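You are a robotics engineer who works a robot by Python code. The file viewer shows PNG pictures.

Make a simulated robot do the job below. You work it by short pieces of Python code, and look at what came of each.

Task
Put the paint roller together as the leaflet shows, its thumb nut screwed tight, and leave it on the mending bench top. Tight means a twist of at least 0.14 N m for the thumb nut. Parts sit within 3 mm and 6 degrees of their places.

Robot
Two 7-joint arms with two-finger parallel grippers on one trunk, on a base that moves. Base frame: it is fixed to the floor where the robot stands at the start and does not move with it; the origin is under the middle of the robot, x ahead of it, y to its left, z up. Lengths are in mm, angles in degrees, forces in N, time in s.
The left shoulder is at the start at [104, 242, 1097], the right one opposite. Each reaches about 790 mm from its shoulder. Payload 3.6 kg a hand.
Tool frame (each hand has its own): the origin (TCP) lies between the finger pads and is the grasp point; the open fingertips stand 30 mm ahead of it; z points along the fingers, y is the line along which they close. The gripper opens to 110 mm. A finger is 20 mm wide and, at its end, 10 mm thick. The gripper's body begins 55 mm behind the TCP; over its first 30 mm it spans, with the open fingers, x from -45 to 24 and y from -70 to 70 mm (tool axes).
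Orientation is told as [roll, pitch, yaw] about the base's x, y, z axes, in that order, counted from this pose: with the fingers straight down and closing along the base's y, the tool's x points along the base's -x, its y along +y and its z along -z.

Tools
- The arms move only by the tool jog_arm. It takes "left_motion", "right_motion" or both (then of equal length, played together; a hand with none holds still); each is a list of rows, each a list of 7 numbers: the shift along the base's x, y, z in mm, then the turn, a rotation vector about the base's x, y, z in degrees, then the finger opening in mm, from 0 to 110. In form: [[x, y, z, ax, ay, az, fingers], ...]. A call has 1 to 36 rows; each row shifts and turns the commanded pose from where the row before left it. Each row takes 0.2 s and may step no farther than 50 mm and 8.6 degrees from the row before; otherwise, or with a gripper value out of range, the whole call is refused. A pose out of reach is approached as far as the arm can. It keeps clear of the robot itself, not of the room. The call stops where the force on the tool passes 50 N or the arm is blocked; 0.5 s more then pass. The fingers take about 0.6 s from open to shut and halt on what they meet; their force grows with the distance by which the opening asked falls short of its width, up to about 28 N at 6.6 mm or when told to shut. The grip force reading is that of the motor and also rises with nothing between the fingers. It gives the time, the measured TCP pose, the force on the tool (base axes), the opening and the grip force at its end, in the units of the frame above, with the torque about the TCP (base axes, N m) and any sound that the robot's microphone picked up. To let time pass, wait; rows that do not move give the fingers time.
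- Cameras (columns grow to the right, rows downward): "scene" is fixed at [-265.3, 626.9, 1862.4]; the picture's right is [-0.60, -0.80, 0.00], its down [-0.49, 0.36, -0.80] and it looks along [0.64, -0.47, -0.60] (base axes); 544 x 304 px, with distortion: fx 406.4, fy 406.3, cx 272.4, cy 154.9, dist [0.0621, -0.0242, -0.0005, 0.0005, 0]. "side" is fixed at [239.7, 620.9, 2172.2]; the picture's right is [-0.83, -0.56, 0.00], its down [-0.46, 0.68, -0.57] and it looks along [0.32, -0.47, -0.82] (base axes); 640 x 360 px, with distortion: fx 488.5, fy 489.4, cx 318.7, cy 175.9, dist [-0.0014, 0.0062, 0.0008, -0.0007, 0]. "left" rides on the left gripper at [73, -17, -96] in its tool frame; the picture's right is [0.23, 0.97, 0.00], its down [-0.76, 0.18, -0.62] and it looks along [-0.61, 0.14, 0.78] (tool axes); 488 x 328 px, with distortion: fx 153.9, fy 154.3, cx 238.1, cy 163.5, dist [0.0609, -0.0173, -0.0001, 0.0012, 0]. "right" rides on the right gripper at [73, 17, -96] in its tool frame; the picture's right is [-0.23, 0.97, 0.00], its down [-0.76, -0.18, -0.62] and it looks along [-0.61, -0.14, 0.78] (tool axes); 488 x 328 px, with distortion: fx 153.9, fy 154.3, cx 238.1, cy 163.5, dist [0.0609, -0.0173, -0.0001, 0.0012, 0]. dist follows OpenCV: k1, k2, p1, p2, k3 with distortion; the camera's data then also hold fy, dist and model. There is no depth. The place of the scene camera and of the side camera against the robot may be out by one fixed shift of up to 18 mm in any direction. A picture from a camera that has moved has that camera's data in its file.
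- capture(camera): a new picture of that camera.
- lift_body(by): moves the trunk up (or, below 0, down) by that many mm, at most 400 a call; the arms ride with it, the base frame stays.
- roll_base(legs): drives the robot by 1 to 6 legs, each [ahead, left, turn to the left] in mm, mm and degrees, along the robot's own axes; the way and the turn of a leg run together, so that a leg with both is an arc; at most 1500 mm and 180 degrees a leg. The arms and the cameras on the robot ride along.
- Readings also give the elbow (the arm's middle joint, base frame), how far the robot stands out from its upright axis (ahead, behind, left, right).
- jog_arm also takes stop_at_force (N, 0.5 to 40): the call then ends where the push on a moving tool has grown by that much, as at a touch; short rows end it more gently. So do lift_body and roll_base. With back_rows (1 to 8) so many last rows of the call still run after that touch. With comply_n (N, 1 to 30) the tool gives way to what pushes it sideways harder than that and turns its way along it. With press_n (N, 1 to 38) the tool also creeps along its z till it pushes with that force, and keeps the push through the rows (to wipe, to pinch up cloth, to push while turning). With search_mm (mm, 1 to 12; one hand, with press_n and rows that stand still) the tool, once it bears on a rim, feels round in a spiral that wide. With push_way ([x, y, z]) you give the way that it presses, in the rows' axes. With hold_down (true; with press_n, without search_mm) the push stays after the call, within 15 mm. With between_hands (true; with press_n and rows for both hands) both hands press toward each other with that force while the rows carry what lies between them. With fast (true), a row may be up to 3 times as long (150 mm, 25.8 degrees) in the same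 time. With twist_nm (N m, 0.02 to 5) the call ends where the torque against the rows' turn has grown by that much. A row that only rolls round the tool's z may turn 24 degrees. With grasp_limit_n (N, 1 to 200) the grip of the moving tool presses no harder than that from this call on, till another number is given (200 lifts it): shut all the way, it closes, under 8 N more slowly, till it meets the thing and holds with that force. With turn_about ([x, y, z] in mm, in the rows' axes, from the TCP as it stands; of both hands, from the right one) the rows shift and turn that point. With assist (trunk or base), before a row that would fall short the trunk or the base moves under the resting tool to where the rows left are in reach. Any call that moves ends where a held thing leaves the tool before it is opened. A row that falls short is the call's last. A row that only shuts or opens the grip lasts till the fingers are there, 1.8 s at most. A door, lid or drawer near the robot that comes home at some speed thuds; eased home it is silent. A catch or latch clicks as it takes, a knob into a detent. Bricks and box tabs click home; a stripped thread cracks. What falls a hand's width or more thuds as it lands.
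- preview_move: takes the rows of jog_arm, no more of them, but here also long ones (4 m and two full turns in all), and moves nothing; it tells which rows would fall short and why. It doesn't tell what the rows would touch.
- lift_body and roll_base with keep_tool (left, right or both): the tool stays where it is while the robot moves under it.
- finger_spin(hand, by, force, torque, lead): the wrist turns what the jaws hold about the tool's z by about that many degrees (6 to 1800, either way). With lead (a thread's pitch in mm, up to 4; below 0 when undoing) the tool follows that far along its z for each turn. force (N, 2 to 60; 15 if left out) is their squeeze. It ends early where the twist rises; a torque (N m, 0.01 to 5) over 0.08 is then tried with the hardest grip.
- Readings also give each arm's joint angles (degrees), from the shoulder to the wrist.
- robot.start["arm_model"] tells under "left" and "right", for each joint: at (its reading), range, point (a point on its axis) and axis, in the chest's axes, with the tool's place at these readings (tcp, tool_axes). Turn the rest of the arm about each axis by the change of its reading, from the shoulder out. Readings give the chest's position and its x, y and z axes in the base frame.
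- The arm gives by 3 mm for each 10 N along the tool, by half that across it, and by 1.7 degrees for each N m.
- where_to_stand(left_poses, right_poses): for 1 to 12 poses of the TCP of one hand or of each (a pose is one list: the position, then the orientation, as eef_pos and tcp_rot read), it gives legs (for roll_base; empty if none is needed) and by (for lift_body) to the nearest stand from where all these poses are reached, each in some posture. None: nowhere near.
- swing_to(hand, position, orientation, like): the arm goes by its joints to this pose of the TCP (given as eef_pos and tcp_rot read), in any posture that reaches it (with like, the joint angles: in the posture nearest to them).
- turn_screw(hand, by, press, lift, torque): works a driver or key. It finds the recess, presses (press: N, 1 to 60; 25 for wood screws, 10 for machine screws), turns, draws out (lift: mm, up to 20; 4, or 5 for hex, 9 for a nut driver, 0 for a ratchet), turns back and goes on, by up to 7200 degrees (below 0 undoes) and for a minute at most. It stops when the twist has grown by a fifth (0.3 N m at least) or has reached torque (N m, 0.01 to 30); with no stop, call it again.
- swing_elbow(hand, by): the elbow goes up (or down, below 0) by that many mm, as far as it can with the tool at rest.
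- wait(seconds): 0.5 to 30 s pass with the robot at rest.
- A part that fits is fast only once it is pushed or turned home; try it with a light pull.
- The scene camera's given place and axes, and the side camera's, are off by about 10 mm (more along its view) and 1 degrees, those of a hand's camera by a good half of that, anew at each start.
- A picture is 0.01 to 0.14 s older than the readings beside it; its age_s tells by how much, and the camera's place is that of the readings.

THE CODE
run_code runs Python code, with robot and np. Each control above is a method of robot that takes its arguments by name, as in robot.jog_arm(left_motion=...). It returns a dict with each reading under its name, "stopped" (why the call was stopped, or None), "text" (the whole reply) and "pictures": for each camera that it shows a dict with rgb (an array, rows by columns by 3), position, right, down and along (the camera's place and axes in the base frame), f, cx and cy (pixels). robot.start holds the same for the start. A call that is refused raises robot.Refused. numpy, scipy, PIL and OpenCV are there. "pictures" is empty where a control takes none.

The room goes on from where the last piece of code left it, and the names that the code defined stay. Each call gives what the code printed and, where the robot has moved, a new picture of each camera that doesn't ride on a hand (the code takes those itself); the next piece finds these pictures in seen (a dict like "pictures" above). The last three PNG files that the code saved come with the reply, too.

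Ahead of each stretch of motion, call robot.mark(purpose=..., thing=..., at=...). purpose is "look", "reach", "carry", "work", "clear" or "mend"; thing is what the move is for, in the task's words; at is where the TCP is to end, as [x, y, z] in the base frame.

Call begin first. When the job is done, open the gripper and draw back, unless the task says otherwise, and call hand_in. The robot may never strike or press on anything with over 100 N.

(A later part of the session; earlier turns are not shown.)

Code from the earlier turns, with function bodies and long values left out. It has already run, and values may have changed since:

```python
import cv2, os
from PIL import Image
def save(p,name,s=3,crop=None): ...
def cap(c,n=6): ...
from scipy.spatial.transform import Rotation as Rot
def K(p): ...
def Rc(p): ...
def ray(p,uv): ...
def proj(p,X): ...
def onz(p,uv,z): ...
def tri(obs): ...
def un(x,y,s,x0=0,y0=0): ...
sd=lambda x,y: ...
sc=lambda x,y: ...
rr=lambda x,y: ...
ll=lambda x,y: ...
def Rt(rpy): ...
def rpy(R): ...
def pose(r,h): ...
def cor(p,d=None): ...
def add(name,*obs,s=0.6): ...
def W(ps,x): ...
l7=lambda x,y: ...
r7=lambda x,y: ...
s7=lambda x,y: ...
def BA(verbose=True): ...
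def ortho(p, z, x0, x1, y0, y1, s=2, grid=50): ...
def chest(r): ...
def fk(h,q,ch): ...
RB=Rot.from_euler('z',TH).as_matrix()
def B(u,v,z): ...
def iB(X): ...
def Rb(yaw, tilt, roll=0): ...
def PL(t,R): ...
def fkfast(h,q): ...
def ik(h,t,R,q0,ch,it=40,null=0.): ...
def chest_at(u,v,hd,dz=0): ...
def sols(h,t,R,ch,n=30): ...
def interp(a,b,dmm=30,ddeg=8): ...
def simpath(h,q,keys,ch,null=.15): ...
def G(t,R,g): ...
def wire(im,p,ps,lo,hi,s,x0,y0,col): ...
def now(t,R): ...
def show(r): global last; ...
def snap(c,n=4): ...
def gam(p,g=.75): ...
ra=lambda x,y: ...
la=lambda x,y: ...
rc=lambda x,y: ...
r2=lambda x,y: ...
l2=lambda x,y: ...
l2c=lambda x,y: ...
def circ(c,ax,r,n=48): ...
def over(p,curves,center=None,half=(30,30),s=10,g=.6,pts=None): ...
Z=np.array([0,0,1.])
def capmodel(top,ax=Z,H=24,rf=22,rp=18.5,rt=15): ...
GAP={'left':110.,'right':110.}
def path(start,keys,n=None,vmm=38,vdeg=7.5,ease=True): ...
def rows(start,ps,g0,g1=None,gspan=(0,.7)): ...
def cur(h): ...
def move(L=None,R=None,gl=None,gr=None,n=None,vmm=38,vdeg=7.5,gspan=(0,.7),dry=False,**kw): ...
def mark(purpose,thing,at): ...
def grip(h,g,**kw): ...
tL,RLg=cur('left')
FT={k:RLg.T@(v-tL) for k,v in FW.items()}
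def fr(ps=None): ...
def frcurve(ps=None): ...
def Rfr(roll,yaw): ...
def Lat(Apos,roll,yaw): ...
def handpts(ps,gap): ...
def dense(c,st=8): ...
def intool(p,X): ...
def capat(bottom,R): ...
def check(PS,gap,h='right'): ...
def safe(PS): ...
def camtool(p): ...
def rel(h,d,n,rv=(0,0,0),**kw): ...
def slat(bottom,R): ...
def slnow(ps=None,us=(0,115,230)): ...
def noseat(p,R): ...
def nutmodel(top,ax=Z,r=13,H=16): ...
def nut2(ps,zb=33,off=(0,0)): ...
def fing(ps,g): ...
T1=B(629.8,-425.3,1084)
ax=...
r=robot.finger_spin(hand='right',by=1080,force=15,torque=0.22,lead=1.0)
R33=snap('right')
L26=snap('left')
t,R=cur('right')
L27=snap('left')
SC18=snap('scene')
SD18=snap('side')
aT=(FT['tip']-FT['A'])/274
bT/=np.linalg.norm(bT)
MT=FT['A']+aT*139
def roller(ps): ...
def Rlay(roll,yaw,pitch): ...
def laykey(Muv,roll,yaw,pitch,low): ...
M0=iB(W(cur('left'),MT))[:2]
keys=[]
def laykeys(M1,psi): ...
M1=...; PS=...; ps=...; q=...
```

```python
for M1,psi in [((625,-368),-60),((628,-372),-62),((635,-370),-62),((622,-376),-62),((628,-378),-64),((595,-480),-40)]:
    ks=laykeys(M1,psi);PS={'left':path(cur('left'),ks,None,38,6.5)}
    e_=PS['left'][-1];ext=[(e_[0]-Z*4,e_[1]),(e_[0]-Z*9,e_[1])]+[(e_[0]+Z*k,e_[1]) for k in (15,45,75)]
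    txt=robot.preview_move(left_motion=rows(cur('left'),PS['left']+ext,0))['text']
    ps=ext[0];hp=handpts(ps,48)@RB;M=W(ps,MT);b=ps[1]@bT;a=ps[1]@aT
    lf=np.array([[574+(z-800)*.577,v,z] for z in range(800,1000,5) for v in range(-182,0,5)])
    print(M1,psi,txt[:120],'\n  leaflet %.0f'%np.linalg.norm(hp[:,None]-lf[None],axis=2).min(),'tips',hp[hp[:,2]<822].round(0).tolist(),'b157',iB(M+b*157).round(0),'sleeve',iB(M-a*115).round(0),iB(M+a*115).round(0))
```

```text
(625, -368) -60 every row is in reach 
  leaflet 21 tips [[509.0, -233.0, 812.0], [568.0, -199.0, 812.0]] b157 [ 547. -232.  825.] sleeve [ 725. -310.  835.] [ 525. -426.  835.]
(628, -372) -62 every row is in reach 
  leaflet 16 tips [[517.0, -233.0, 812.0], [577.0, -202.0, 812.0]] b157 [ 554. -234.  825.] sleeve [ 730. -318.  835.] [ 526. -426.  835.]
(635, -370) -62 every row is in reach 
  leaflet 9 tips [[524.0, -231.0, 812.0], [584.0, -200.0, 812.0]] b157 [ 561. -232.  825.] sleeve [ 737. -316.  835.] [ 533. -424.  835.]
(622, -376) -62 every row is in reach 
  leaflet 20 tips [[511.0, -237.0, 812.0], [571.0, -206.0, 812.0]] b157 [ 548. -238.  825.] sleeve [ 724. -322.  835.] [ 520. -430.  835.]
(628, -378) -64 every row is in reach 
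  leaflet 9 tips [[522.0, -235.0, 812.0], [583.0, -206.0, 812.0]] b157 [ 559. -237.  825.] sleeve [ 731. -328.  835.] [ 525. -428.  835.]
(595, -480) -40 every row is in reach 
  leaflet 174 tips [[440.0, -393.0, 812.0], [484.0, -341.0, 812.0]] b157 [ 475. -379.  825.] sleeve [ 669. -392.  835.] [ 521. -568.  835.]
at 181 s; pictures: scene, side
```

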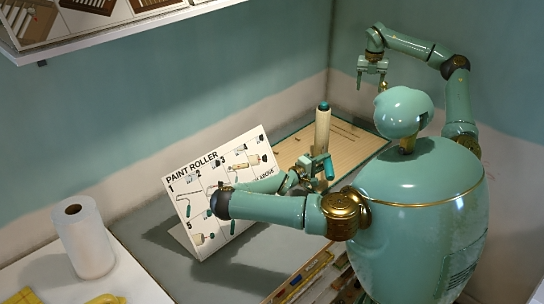

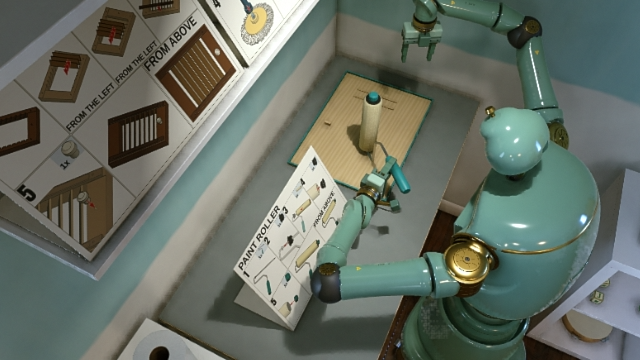

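```python
ks=laykeys((625,-368),-60)
mark('carry','paint roller',ks[-1][0]-Z*5)
move(L=ks,vdeg=6.5)
L28=snap('left');R35=snap('right');SC19=snap('scene');SD19=snap('side')
rc_=roller(cur('left'));print([round(x[:,2].min()) for x in rc_])
Image.fromarray(over(L28,rc_[:4],(230,130),(115,70),7)).save('a.png')
Image.fromarray(np.hstack([over(p,rc_,B(600,-320,830),(55,50),8) for p in(SC19,SD19)])).save('b.png')
```

```text
t 184.9 stopped: None
  left uvz [ 533.9 -206.   846.4] rot [-0.3, -40.1, -51.7] F [-0.2, 0.6, -3.5] T [0.19, 0.18, -0.02] gap 31.7 28.2 
     q [119.2, 40.4, -130.6, 134.9, -162.1, 45.9, -115.2] elb [ 511.  147. 1140.]
  right uvz [ 564.2 -620.1 1120.8] rot [0.1, 0.0, 127.9] F [-0.4, -0.1, 0.1] T [0.0, 0.02, 0.01] gap 69.7 0.1 
     q [144.9, 41.3, -116.6, 75.5, -105.2, 124.3, 34.6] elb [ 289. -680. 1247.]
  * left joints allow a turn about the tool's z of [60.0, -350.0]
  miss left [ 1.6 -0.2  1.3] deg 0.9
[809, 810, 825, 814, 808, 833, 831]
crop origin 115 60 scale 7
crop origin 254 122 scale 8
crop origin 308 123 scale 8
at 185 s; pictures: scene, side, a.png, b.png
```

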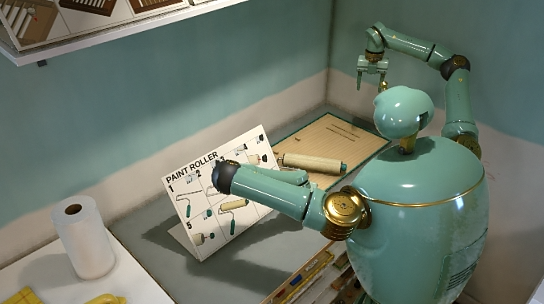

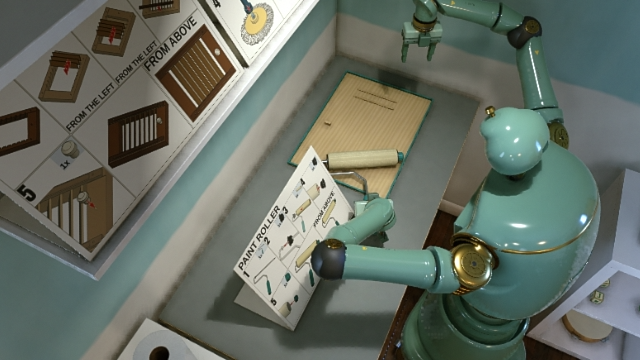

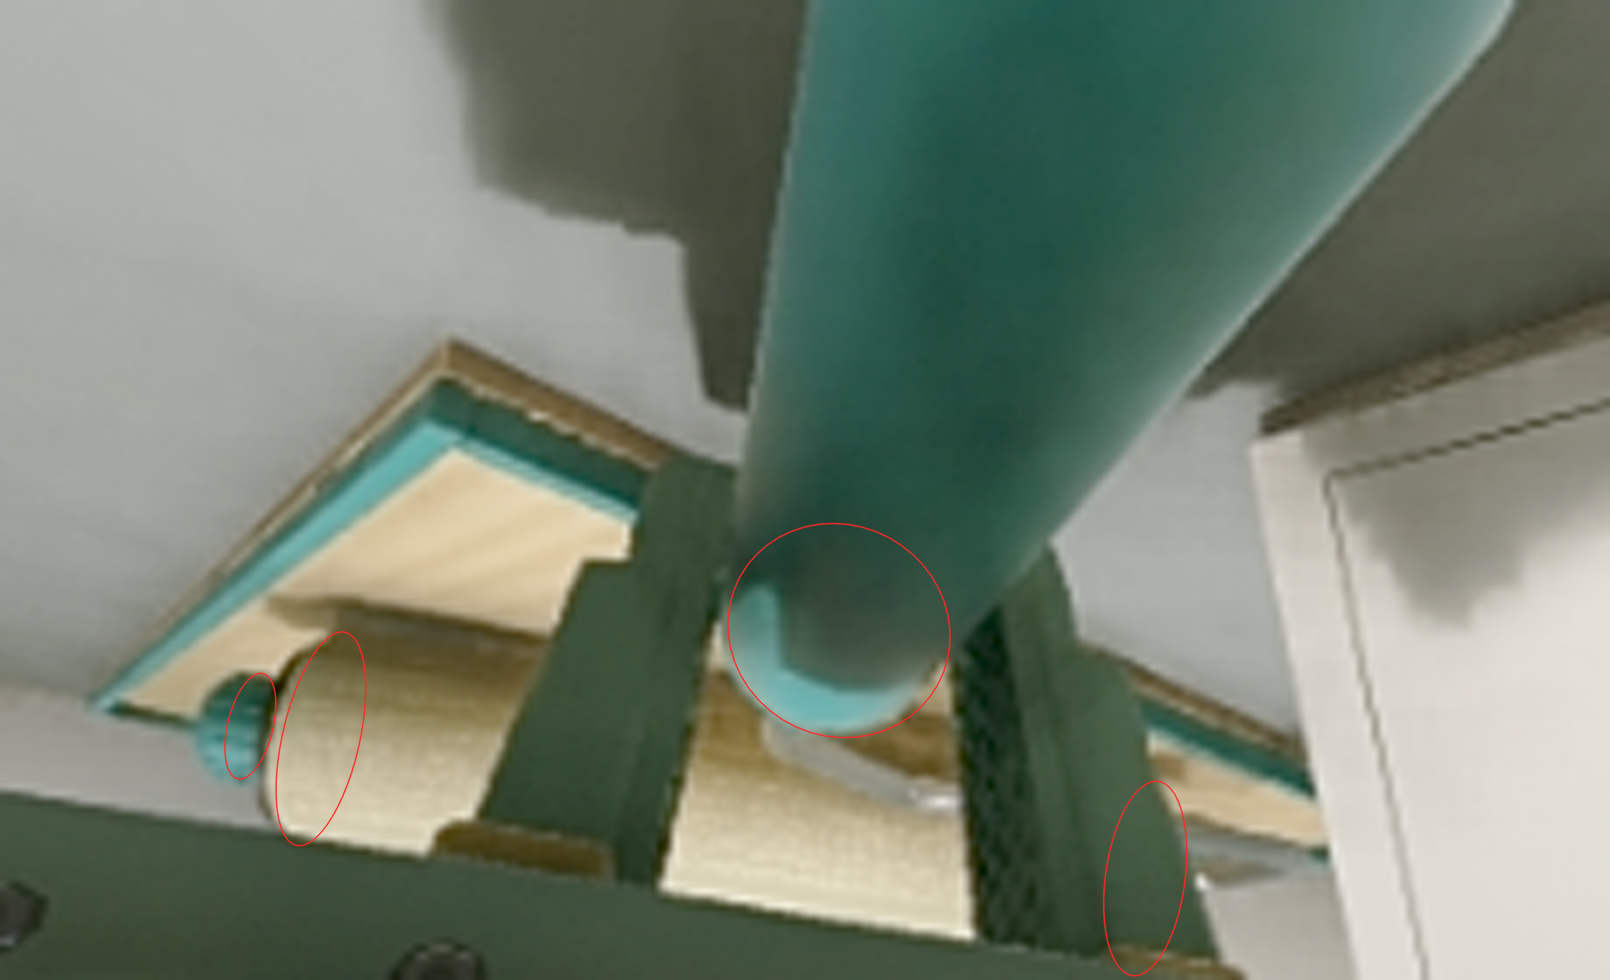

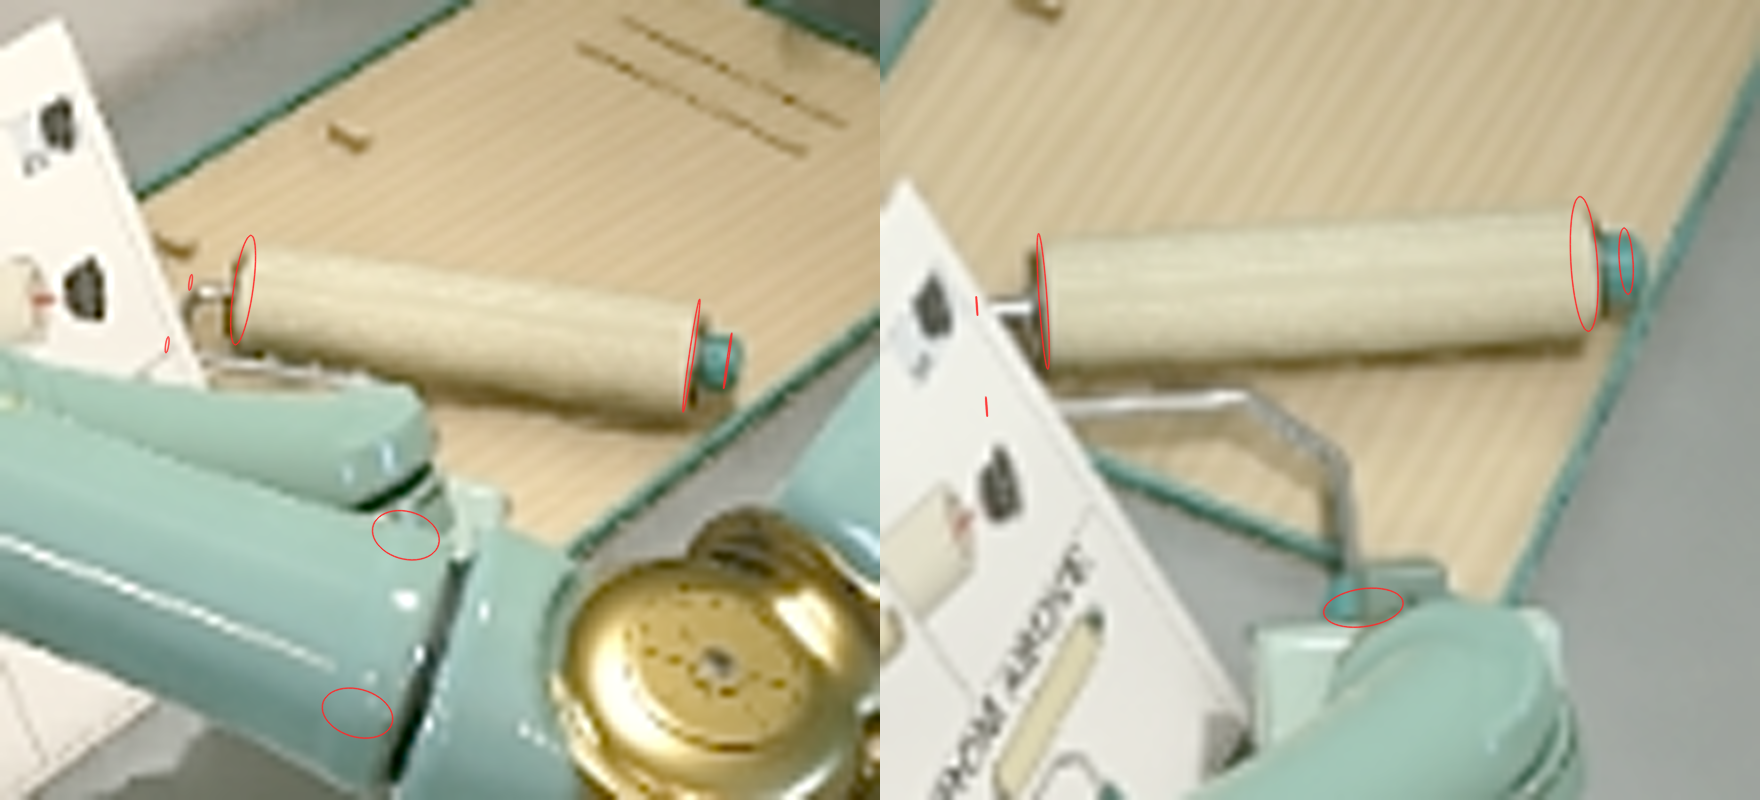

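```python
import inspect
print({k:last[k] for k in last if k not in ('pictures','text')}.keys())
print(last['text'])
from PIL import Image
for c in ('left','side','scene'):
    r=robot.capture(camera=c)
    p=r['pictures'][c]
    im=Image.fromarray(p['rgb']); im=im.resize((im.width*2,im.height*2),Image.LANCZOS); im.save(f'/tmp/now_{c}.png')
```

```text
dict_keys(['stopped', 'time', 'left_eef_pos', 'left_tcp_rot', 'left_contact_force', 'left_torque', 'left_finger_gap', 'left_gripper_force', 'left_joint angles', 'left_elbow', 'right_eef_pos', 'right_tcp_rot', 'right_contact_force', 'right_torque', 'right_finger_gap', 'right_gripper_force', 'right_joint angles', 'right_elbow', "left joints allow a turn about the tool's z of", 'trunk travel left (down, up)', 'robot x, y, heading', 'stands out', 'chest position', 'chest axes'])
time: 184.9
left_eef_pos: [558.1, -126.8, 846.4]
left_tcp_rot: [-0.3, -40.1, -51.7]
left_contact_force: [-0.2, 0.6, -3.5]
left_torque: [0.19, 0.18, -0.02]
left_finger_gap: 31.7
left_gripper_force: 28.2
left_joint angles: [119.2, 40.4, -130.6, 134.9, -162.1, 45.9, -115.2]
left_elbow: [484.0, 218.8, 1140.0]
right_eef_pos: [647.8, -532.2, 1120.8]
right_tcp_rot: [0.1, 0.0, 127.9]
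right_contact_force: [-0.4, -0.1, 0.1]
right_torque: [0.0, 0.02, 0.01]
right_finger_gap: 69.7
right_gripper_force: 0.1
right_joint angles: [144.9, 41.3, -116.6, 75.5, -105.2, 124.3, 34.6]
right_elbow: [383.9, -631.2, 1246.6]
left joints allow a turn about the tool's z of: [60.0, -350.0]
trunk travel left (down, up): [-210.0, 553.0]
robot x, y, heading: [108.6, -187.4, -3.4]
stands out: [620.0, 320.0, 502.0, 503.0]
chest position: [193.9, -192.0, 1096.1]
chest axes: [[0.9689, -0.0596, -0.2403], [0.0613, 0.9981, -0.0001], [0.2399, -0.0147, 0.9707]]
at 185 s; pictures: now_left.png, now_side.png, now_scene.png
```

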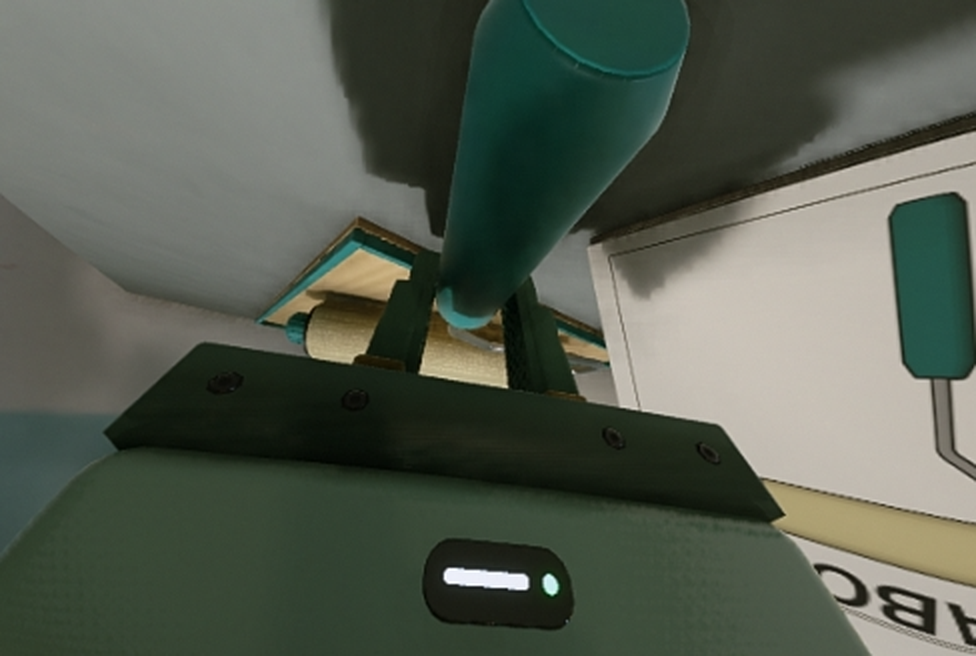

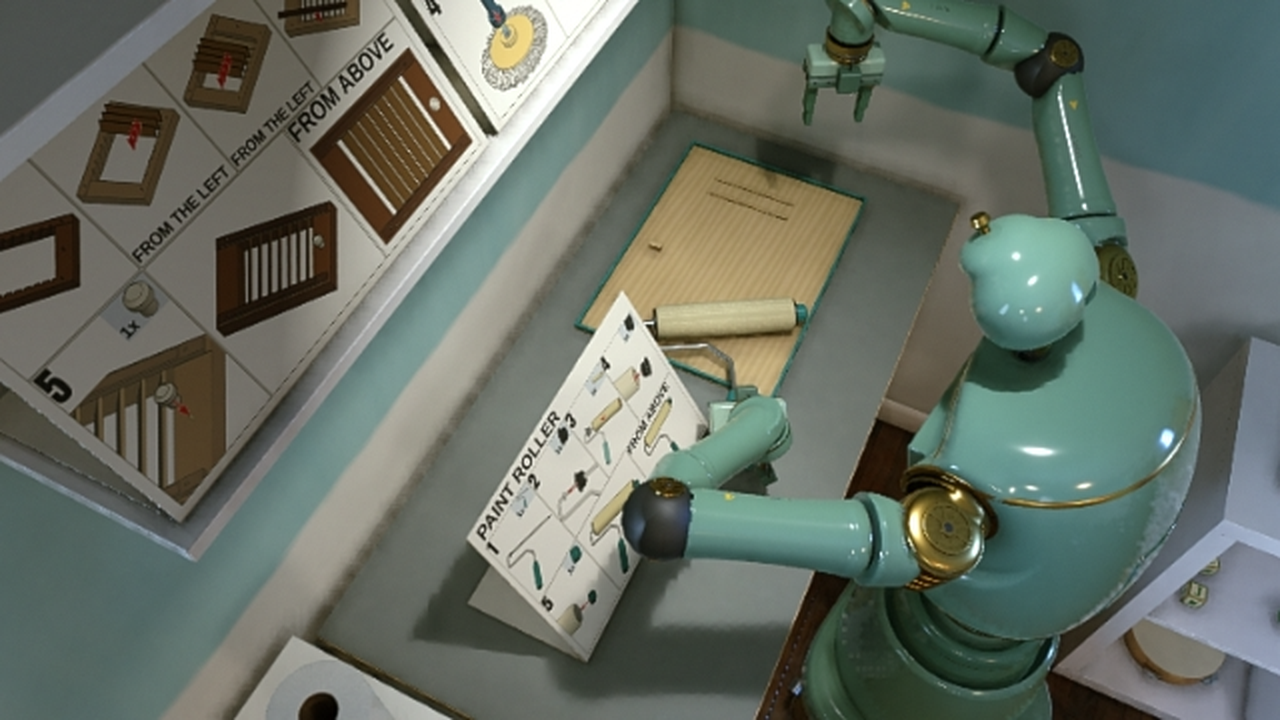

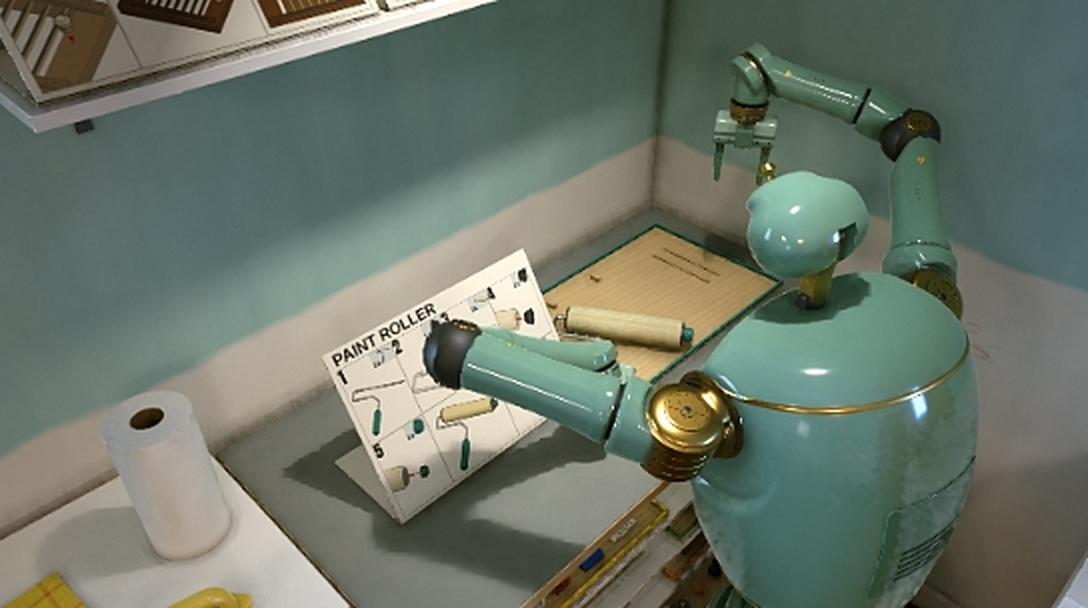

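```python
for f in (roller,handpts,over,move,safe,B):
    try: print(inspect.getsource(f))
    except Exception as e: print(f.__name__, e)
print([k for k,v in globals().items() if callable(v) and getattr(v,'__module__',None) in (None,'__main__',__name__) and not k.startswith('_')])
p=snap('side')
print({k:(v if k!='rgb' else None) for k,v in p.items()})
```

```text
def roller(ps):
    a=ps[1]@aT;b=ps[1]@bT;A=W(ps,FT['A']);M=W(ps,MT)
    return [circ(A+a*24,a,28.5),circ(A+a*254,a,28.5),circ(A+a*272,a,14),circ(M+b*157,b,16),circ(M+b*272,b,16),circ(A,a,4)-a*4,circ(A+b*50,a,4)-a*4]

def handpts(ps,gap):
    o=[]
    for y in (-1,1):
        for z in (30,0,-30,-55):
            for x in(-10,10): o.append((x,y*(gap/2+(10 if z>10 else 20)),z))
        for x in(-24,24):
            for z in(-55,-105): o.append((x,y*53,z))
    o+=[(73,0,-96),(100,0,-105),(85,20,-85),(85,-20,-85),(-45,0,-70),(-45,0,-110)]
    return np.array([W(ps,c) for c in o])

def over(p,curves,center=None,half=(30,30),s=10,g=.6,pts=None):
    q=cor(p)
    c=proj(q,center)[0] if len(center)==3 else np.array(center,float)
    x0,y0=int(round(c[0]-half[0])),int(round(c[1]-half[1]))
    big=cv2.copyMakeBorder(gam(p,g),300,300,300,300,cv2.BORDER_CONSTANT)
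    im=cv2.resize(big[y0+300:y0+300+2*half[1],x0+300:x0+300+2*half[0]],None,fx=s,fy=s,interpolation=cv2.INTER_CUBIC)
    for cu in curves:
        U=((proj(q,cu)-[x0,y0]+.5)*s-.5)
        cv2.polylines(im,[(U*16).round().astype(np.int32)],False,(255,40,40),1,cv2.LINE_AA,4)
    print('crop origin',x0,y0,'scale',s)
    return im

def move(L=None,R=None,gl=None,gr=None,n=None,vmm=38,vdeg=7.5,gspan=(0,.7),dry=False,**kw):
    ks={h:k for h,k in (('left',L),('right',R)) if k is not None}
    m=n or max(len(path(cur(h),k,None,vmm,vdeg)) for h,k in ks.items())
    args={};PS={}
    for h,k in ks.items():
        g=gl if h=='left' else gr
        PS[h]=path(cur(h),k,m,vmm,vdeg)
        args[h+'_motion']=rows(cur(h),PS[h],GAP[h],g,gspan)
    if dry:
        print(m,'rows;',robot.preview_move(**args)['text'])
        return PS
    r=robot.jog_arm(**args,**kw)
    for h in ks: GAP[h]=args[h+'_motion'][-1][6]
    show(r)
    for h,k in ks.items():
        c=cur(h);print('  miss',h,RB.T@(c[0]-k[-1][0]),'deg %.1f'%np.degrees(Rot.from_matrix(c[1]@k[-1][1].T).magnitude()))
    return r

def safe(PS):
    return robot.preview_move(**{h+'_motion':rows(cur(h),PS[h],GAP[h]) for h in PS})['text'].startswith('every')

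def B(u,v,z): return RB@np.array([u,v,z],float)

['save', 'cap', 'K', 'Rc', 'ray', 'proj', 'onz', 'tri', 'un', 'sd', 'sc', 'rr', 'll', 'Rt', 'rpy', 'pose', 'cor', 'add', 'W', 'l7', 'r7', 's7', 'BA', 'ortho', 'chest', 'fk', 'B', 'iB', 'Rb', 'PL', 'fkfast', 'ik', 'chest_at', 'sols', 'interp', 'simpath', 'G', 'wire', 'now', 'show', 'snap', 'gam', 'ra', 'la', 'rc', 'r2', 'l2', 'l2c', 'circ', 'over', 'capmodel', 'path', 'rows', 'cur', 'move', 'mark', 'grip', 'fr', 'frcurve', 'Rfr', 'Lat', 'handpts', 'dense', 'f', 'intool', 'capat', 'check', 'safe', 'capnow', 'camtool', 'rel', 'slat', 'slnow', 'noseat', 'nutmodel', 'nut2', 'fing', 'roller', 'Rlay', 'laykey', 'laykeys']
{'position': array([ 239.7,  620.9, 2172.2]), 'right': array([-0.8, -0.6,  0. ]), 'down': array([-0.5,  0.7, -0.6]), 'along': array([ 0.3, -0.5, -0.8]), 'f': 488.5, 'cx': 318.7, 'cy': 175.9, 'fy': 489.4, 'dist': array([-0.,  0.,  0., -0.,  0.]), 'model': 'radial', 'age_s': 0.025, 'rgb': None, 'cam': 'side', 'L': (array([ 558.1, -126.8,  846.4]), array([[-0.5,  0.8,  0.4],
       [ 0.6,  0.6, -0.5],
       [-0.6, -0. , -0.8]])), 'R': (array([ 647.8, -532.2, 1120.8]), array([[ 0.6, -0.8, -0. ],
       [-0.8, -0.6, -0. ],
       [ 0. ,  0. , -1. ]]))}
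at 185 s; pictures: none, as the robot has not moved
```

```python
q=cor(p)
pts={'bench back-left':(158,320),'bench front-right':(480,102),'bench back-right':(337,56),'front edge':(379,359),'front edge2':(440,202),'left edge':(236,359),'leaf fl':(293.5,330),'leaf bl':(234.5,301),'tray br':(347,72),'tray fr':(432,99),'tray bl':(288,163),'tray fl':(388,200)}
for k,v in pts.items(): print(k, iB(onz(q,v,799)).round(0))
for c in roller(cur('left')):
    c=np.array([iB(x) for x in c]); print(c.mean(0).round(0), 'low',c[:,2].min().round(1))
```

```text
bench back-left [935. 375. 799.]
bench front-right [ 333. -831.  799.]
bench back-right [ 926. -831.  799.]
front edge [334. 207. 799.]
front edge2 [ 335. -340.  799.]
left edge [682. 372. 799.]
leaf fl [577. 236. 799.]
leaf bl [769. 235. 799.]
tray br [ 852. -763.  799.]
tray fr [ 501. -768.  799.]
tray bl [ 857. -266.  799.]
tray fl [ 492. -274.  799.]
[ 726. -310.  837.] low 809.0
[ 527. -425.  839.] low 810.3
[ 511. -434.  839.] low 824.9
[ 548. -232.  830.] low 814.0
[ 491. -133.  824.] low 808.0
[ 750. -296.  837.] low 833.4
[ 725. -253.  835.] low 830.7
at 185 s; pictures: none, as the robot has not moved
```

```python
ps=cur('left')
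a=ps[1]@aT; A=W(ps,FT['A'])
# small extra pitch about the sleeve axis so that the handle end comes down with the sleeve
best=None
for sgn in (1,-1):
    Rr=Rot.from_rotvec(a*np.radians(0.8*sgn)).as_matrix()
    p2=(A+Rr@(ps[0]-A)-Z*3.0,Rr@ps[1])
    lows=[c[:,2].min() for c in roller(p2)]
    if best is None or lows[4]<best[0]: best=(lows[4],sgn,p2,lows)
_,sgn,p2,lows=best
print(sgn,np.round(lows,1),iB(p2[0]))
d=p2[0]-ps[0]; rv=a*0.8*sgn
rws=[[float(x) for x in np.r_[d/3,rv/3,0]]]*3+[[0,0,-1.0,0,0,0,0]]*6
print(robot.preview_move(left_motion=rws)['text'])
mark('carry','paint roller',p2[0]-Z*1.5)
r=robot.jog_arm(left_motion=rws,stop_at_force=2.5); show(r)
print([round(c[:,2].min(),1) for c in roller(cur('left'))])
save(snap('left'),'/tmp/l.png',2)
```

```text
1 [806.  807.3 821.9 808.8 801.2 830.4 827. ] [ 533.9 -206.   840.8]
every row is in reach
t 186.7 stopped: stopped in row 6 (left hand): the force on the tool changed by as much as was asked; the commanded pose now lies on the row's line, as far along as the tool got
  left uvz [ 533.3 -205.1  839. ] rot [0.2, -41.8, -52.1] F [0.2, -0.3, -3.8] T [0.17, 0.06, -0.03] gap 31.7 27.7 
     q [111.5, 44.5, -124.3, 135.1, -164.4, 49.4, -121.7] elb [ 506.  163. 1106.]
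  right uvz [ 564.3 -620.3 1120.6] rot [0.1, 0.0, 127.9] F [-0.9, -0.1, 0.7] T [-0.03, 0.02, 0.0] gap 69.7 0.1 
     q [145.1, 41.3, -116.6, 75.5, -105.3, 124.5, 34.5] elb [ 288. -680. 1247.]
  * left joints allow a turn about the tool's z of [50.0, -350.0]
  * stopped in row 6 (left hand) the force on the tool changed by as much as was asked; the commanded pose now lies on the row's line, as far along as the tool got
[np.float64(807.9), np.float64(807.7), np.float64(822.2), np.float64(807.5), np.float64(798.1), np.float64(832.4), np.float64(828.3)]
at 187 s; pictures: scene, side, l.png
```

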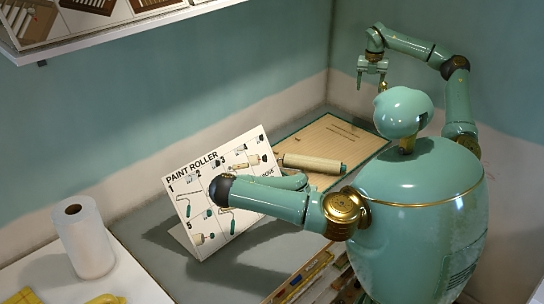

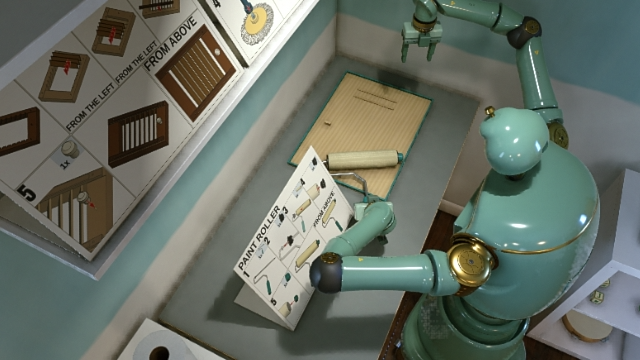

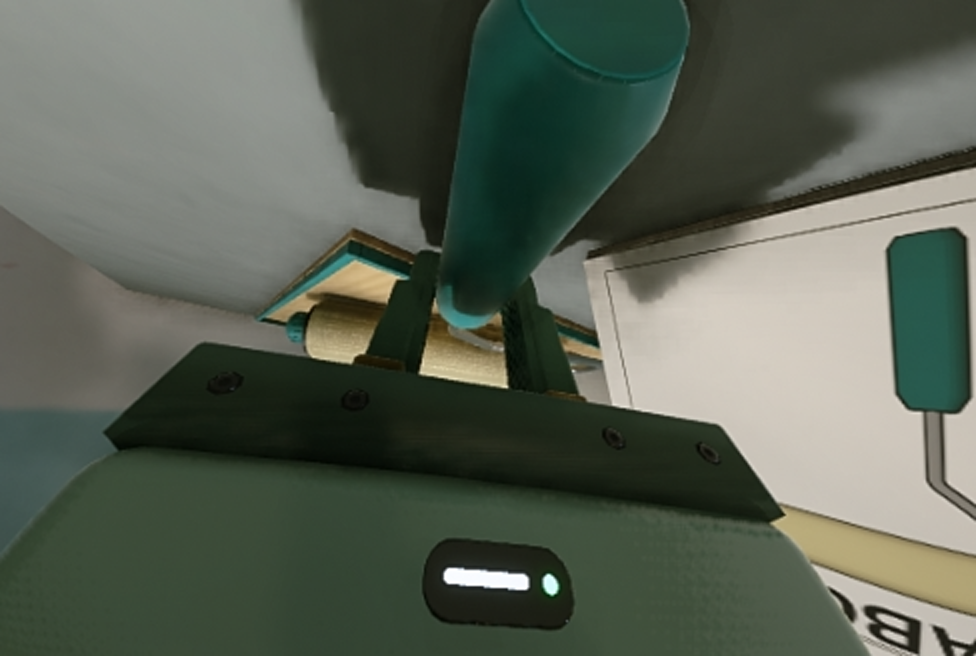

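```python
ps=cur('left')
up=[[0,0,0,0,0,0,47]]
dz=[8,18,26,28,26,16]; du=[0,0,-2,-6,-10,-8]
rws=[[float(x) for x in np.r_[B(u_,0,z_),0,0,0,g]] for u_,z_,g in zip(du,dz,[47,47,47,52,60,66])]
txt=robot.preview_move(left_motion=rws)['text']; print(txt)
if txt.startswith('every'):
    mark('clear','paint roller',ps[0]+B(sum(du),0,sum(dz)))
    r=grip('left',47)
    save(snap('left'),'/tmp/l.png',2)
```

```text
left hand would fall short: row 6 (row 6: joint 4 at its end (1 is at the shoulder); short by 6.0 mm and 0.0 degrees; the last pose is in reach with the trunk moved by 50.0 mm; with assist the robot looks for a place from which the rows are in reach)
at 187 s; pictures: scene, side
```

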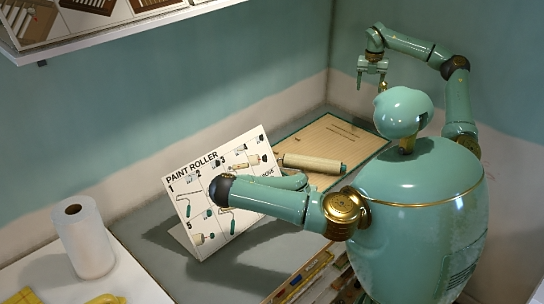

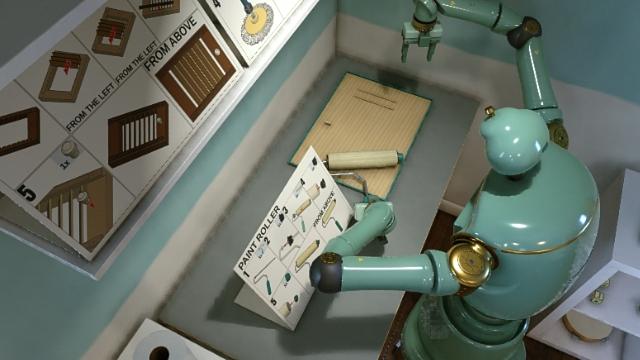

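```python
ps=cur('left')
dz=[8,18,26,28,24,14]
rws=[[0,0,float(z_),0,0,0,g] for z_,g in zip(dz,[47,47,47,52,60,66])]
txt=robot.preview_move(left_motion=rws)['text']; print(txt)
if txt.startswith('every'):
    mark('clear','paint roller',ps[0]+Z*sum(dz))
    r=grip('left',47)
    save(snap('left'),'/tmp/l.png',2)
```

```text
every row is in reach
t 187.5 stopped: None
  left uvz [ 532.6 -206.   838.8] rot [0.2, -41.8, -52.1] F [0.4, -0.6, -0.2] T [0.05, 0.02, -0.02] gap 47.6 0.0 
     q [111.5, 44.3, -124.2, 134.9, -164.2, 49.4, -121.6] elb [ 506.  163. 1106.]
  right uvz [ 564.4 -621.  1120.6] rot [0.1, 0.0, 127.9] F [-0.5, 0.5, -0.8] T [0.01, -0.02, 0.01] gap 69.7 0.0 
     q [145.1, 41.3, -116.6, 75.5, -105.3, 124.5, 34.5] elb [ 286. -681. 1248.]
  * left joints allow a turn about the tool's z of [50.0, -350.0]
at 188 s; pictures: scene, side, l.png
```

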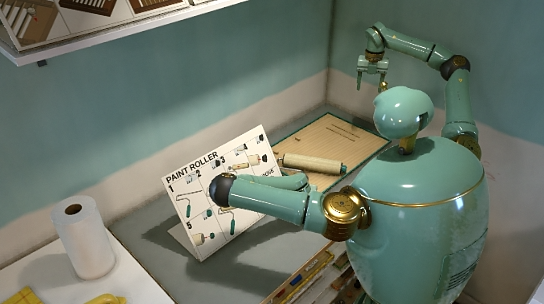

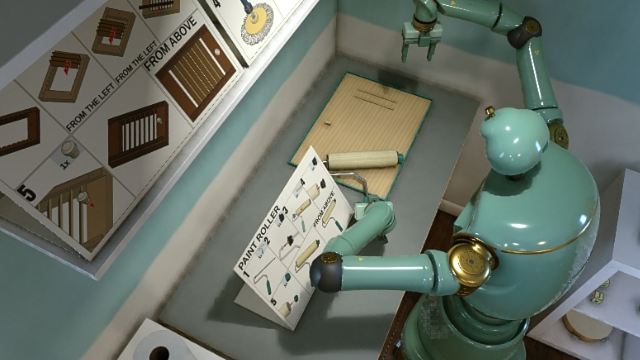

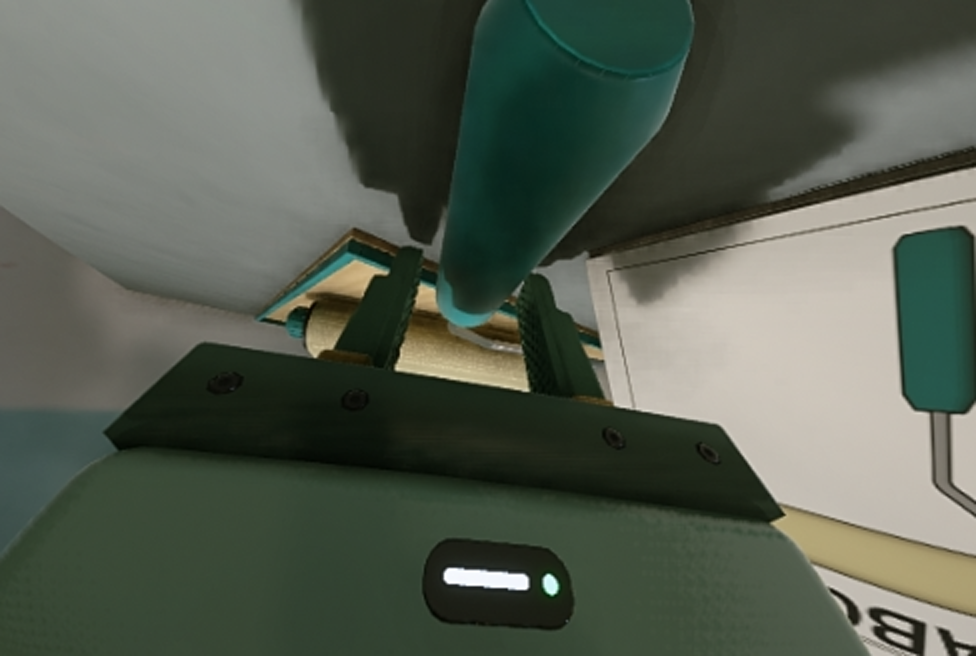

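```python
ps_rel=cur('left')
r=robot.jog_arm(left_motion=rws); GAP['left']=66; show(r)
pl=snap('left');pr=snap('right');psd=snap('side')
Image.fromarray(cv2.resize(gam(pl,.7),None,fx=2.5,fy=2.5,interpolation=cv2.INTER_CUBIC)).save('/tmp/l.png')
Image.fromarray(cv2.resize(gam(pr,.8),None,fx=2.5,fy=2.5,interpolation=cv2.INTER_CUBIC)).save('/tmp/r.png')
save(psd,'/tmp/s.png',5,crop=(270,110,450,260))
```

```text
t 189.1 stopped: None
  left uvz [ 532.5 -206.6  958.5] rot [0.0, -41.8, -51.7] F [0.0, 0.0, 0.6] T [0.03, 0.03, -0.01] gap 66.2 0.0 
     q [130.8, 47.7, -117.3, 139.7, -133.4, 50.7, -134.4] elb [ 479.  184. 1185.]
  right uvz [ 564.3 -620.9 1120.7] rot [0.1, 0.0, 127.9] F [0.1, -0.6, 0.2] T [-0.04, -0.01, -0.03] gap 69.7 0.2 
     q [144.8, 41.3, -116.6, 75.5, -105.2, 124.3, 34.6] elb [ 288. -681. 1248.]
  * left joints allow a turn about the tool's z of [80.0, -360.0]
at 189 s; pictures: scene, side, l.png, r.png, s.png
```

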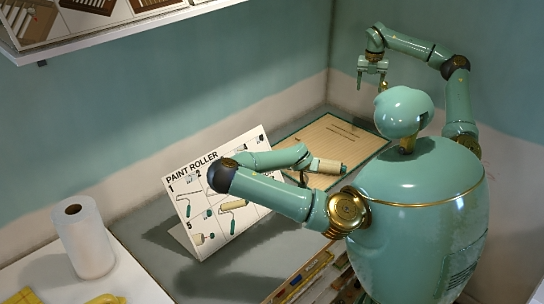

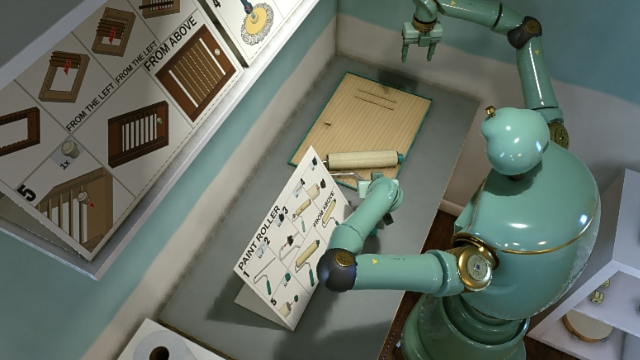

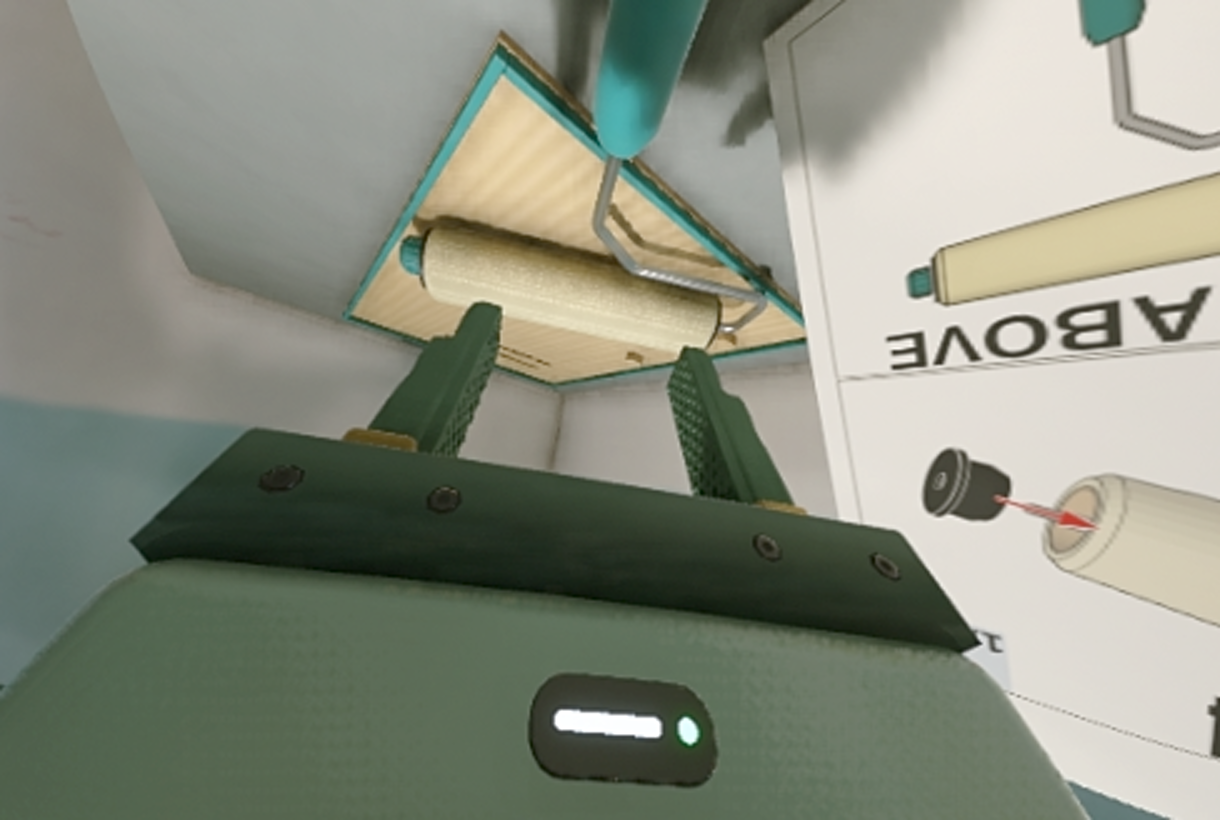

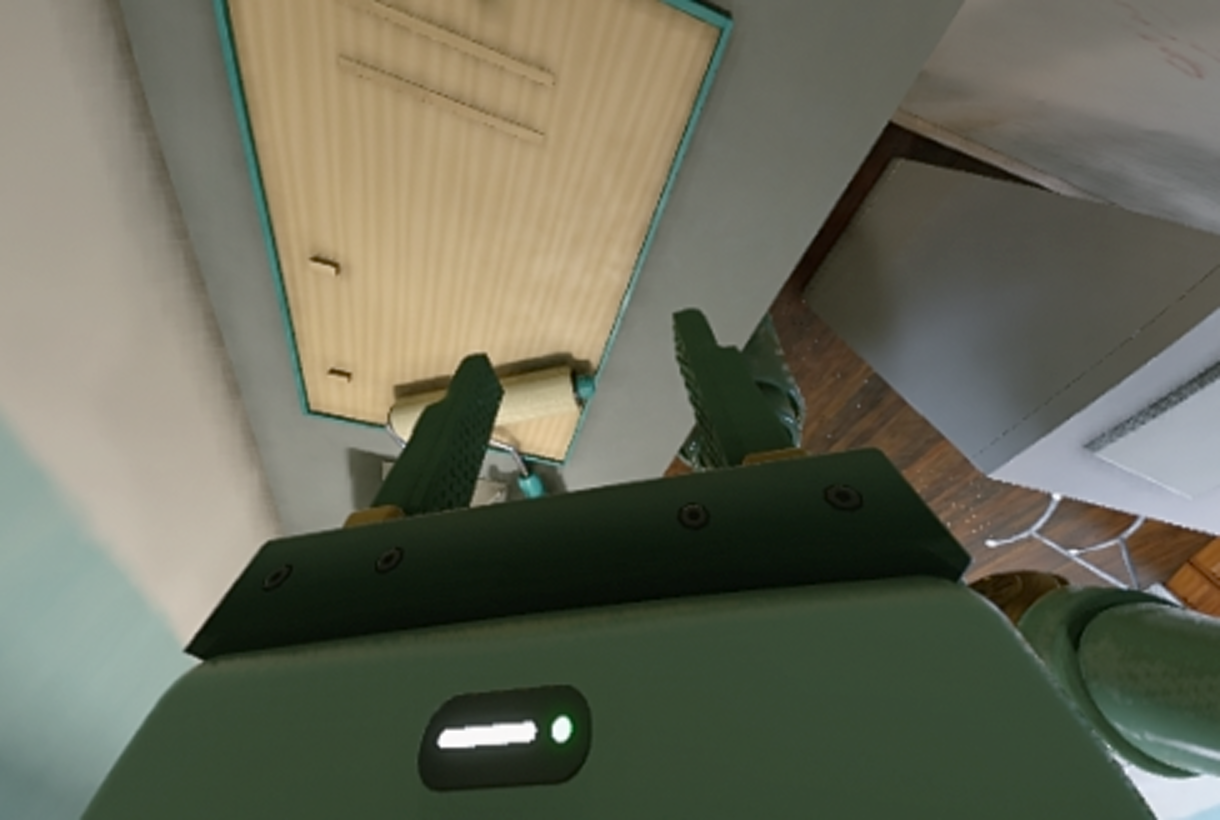

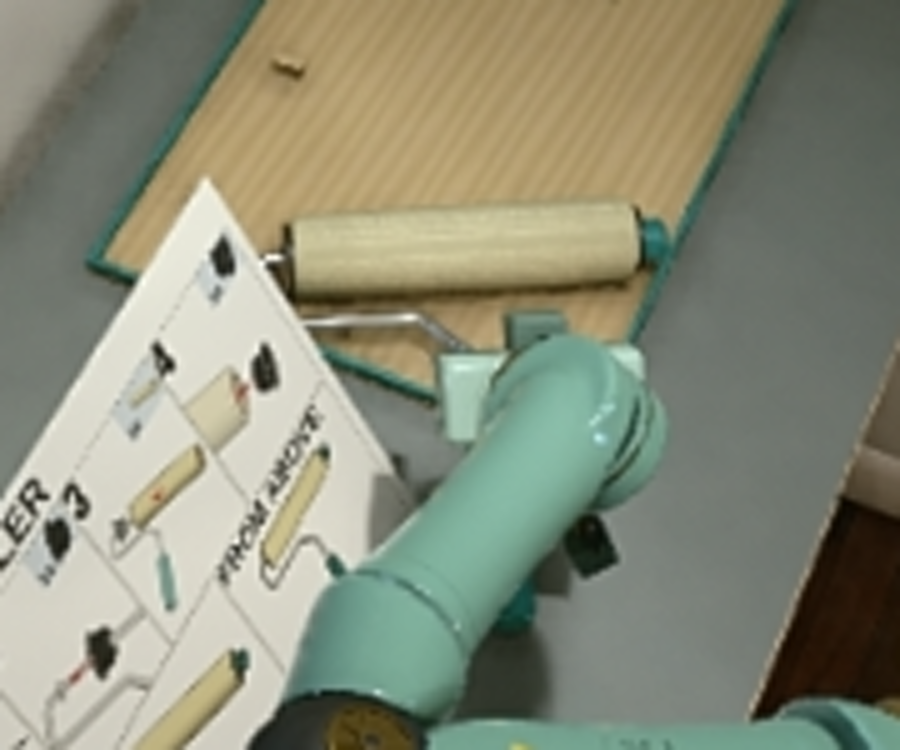

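Request:
hand_in()

```text
Handed in.
```

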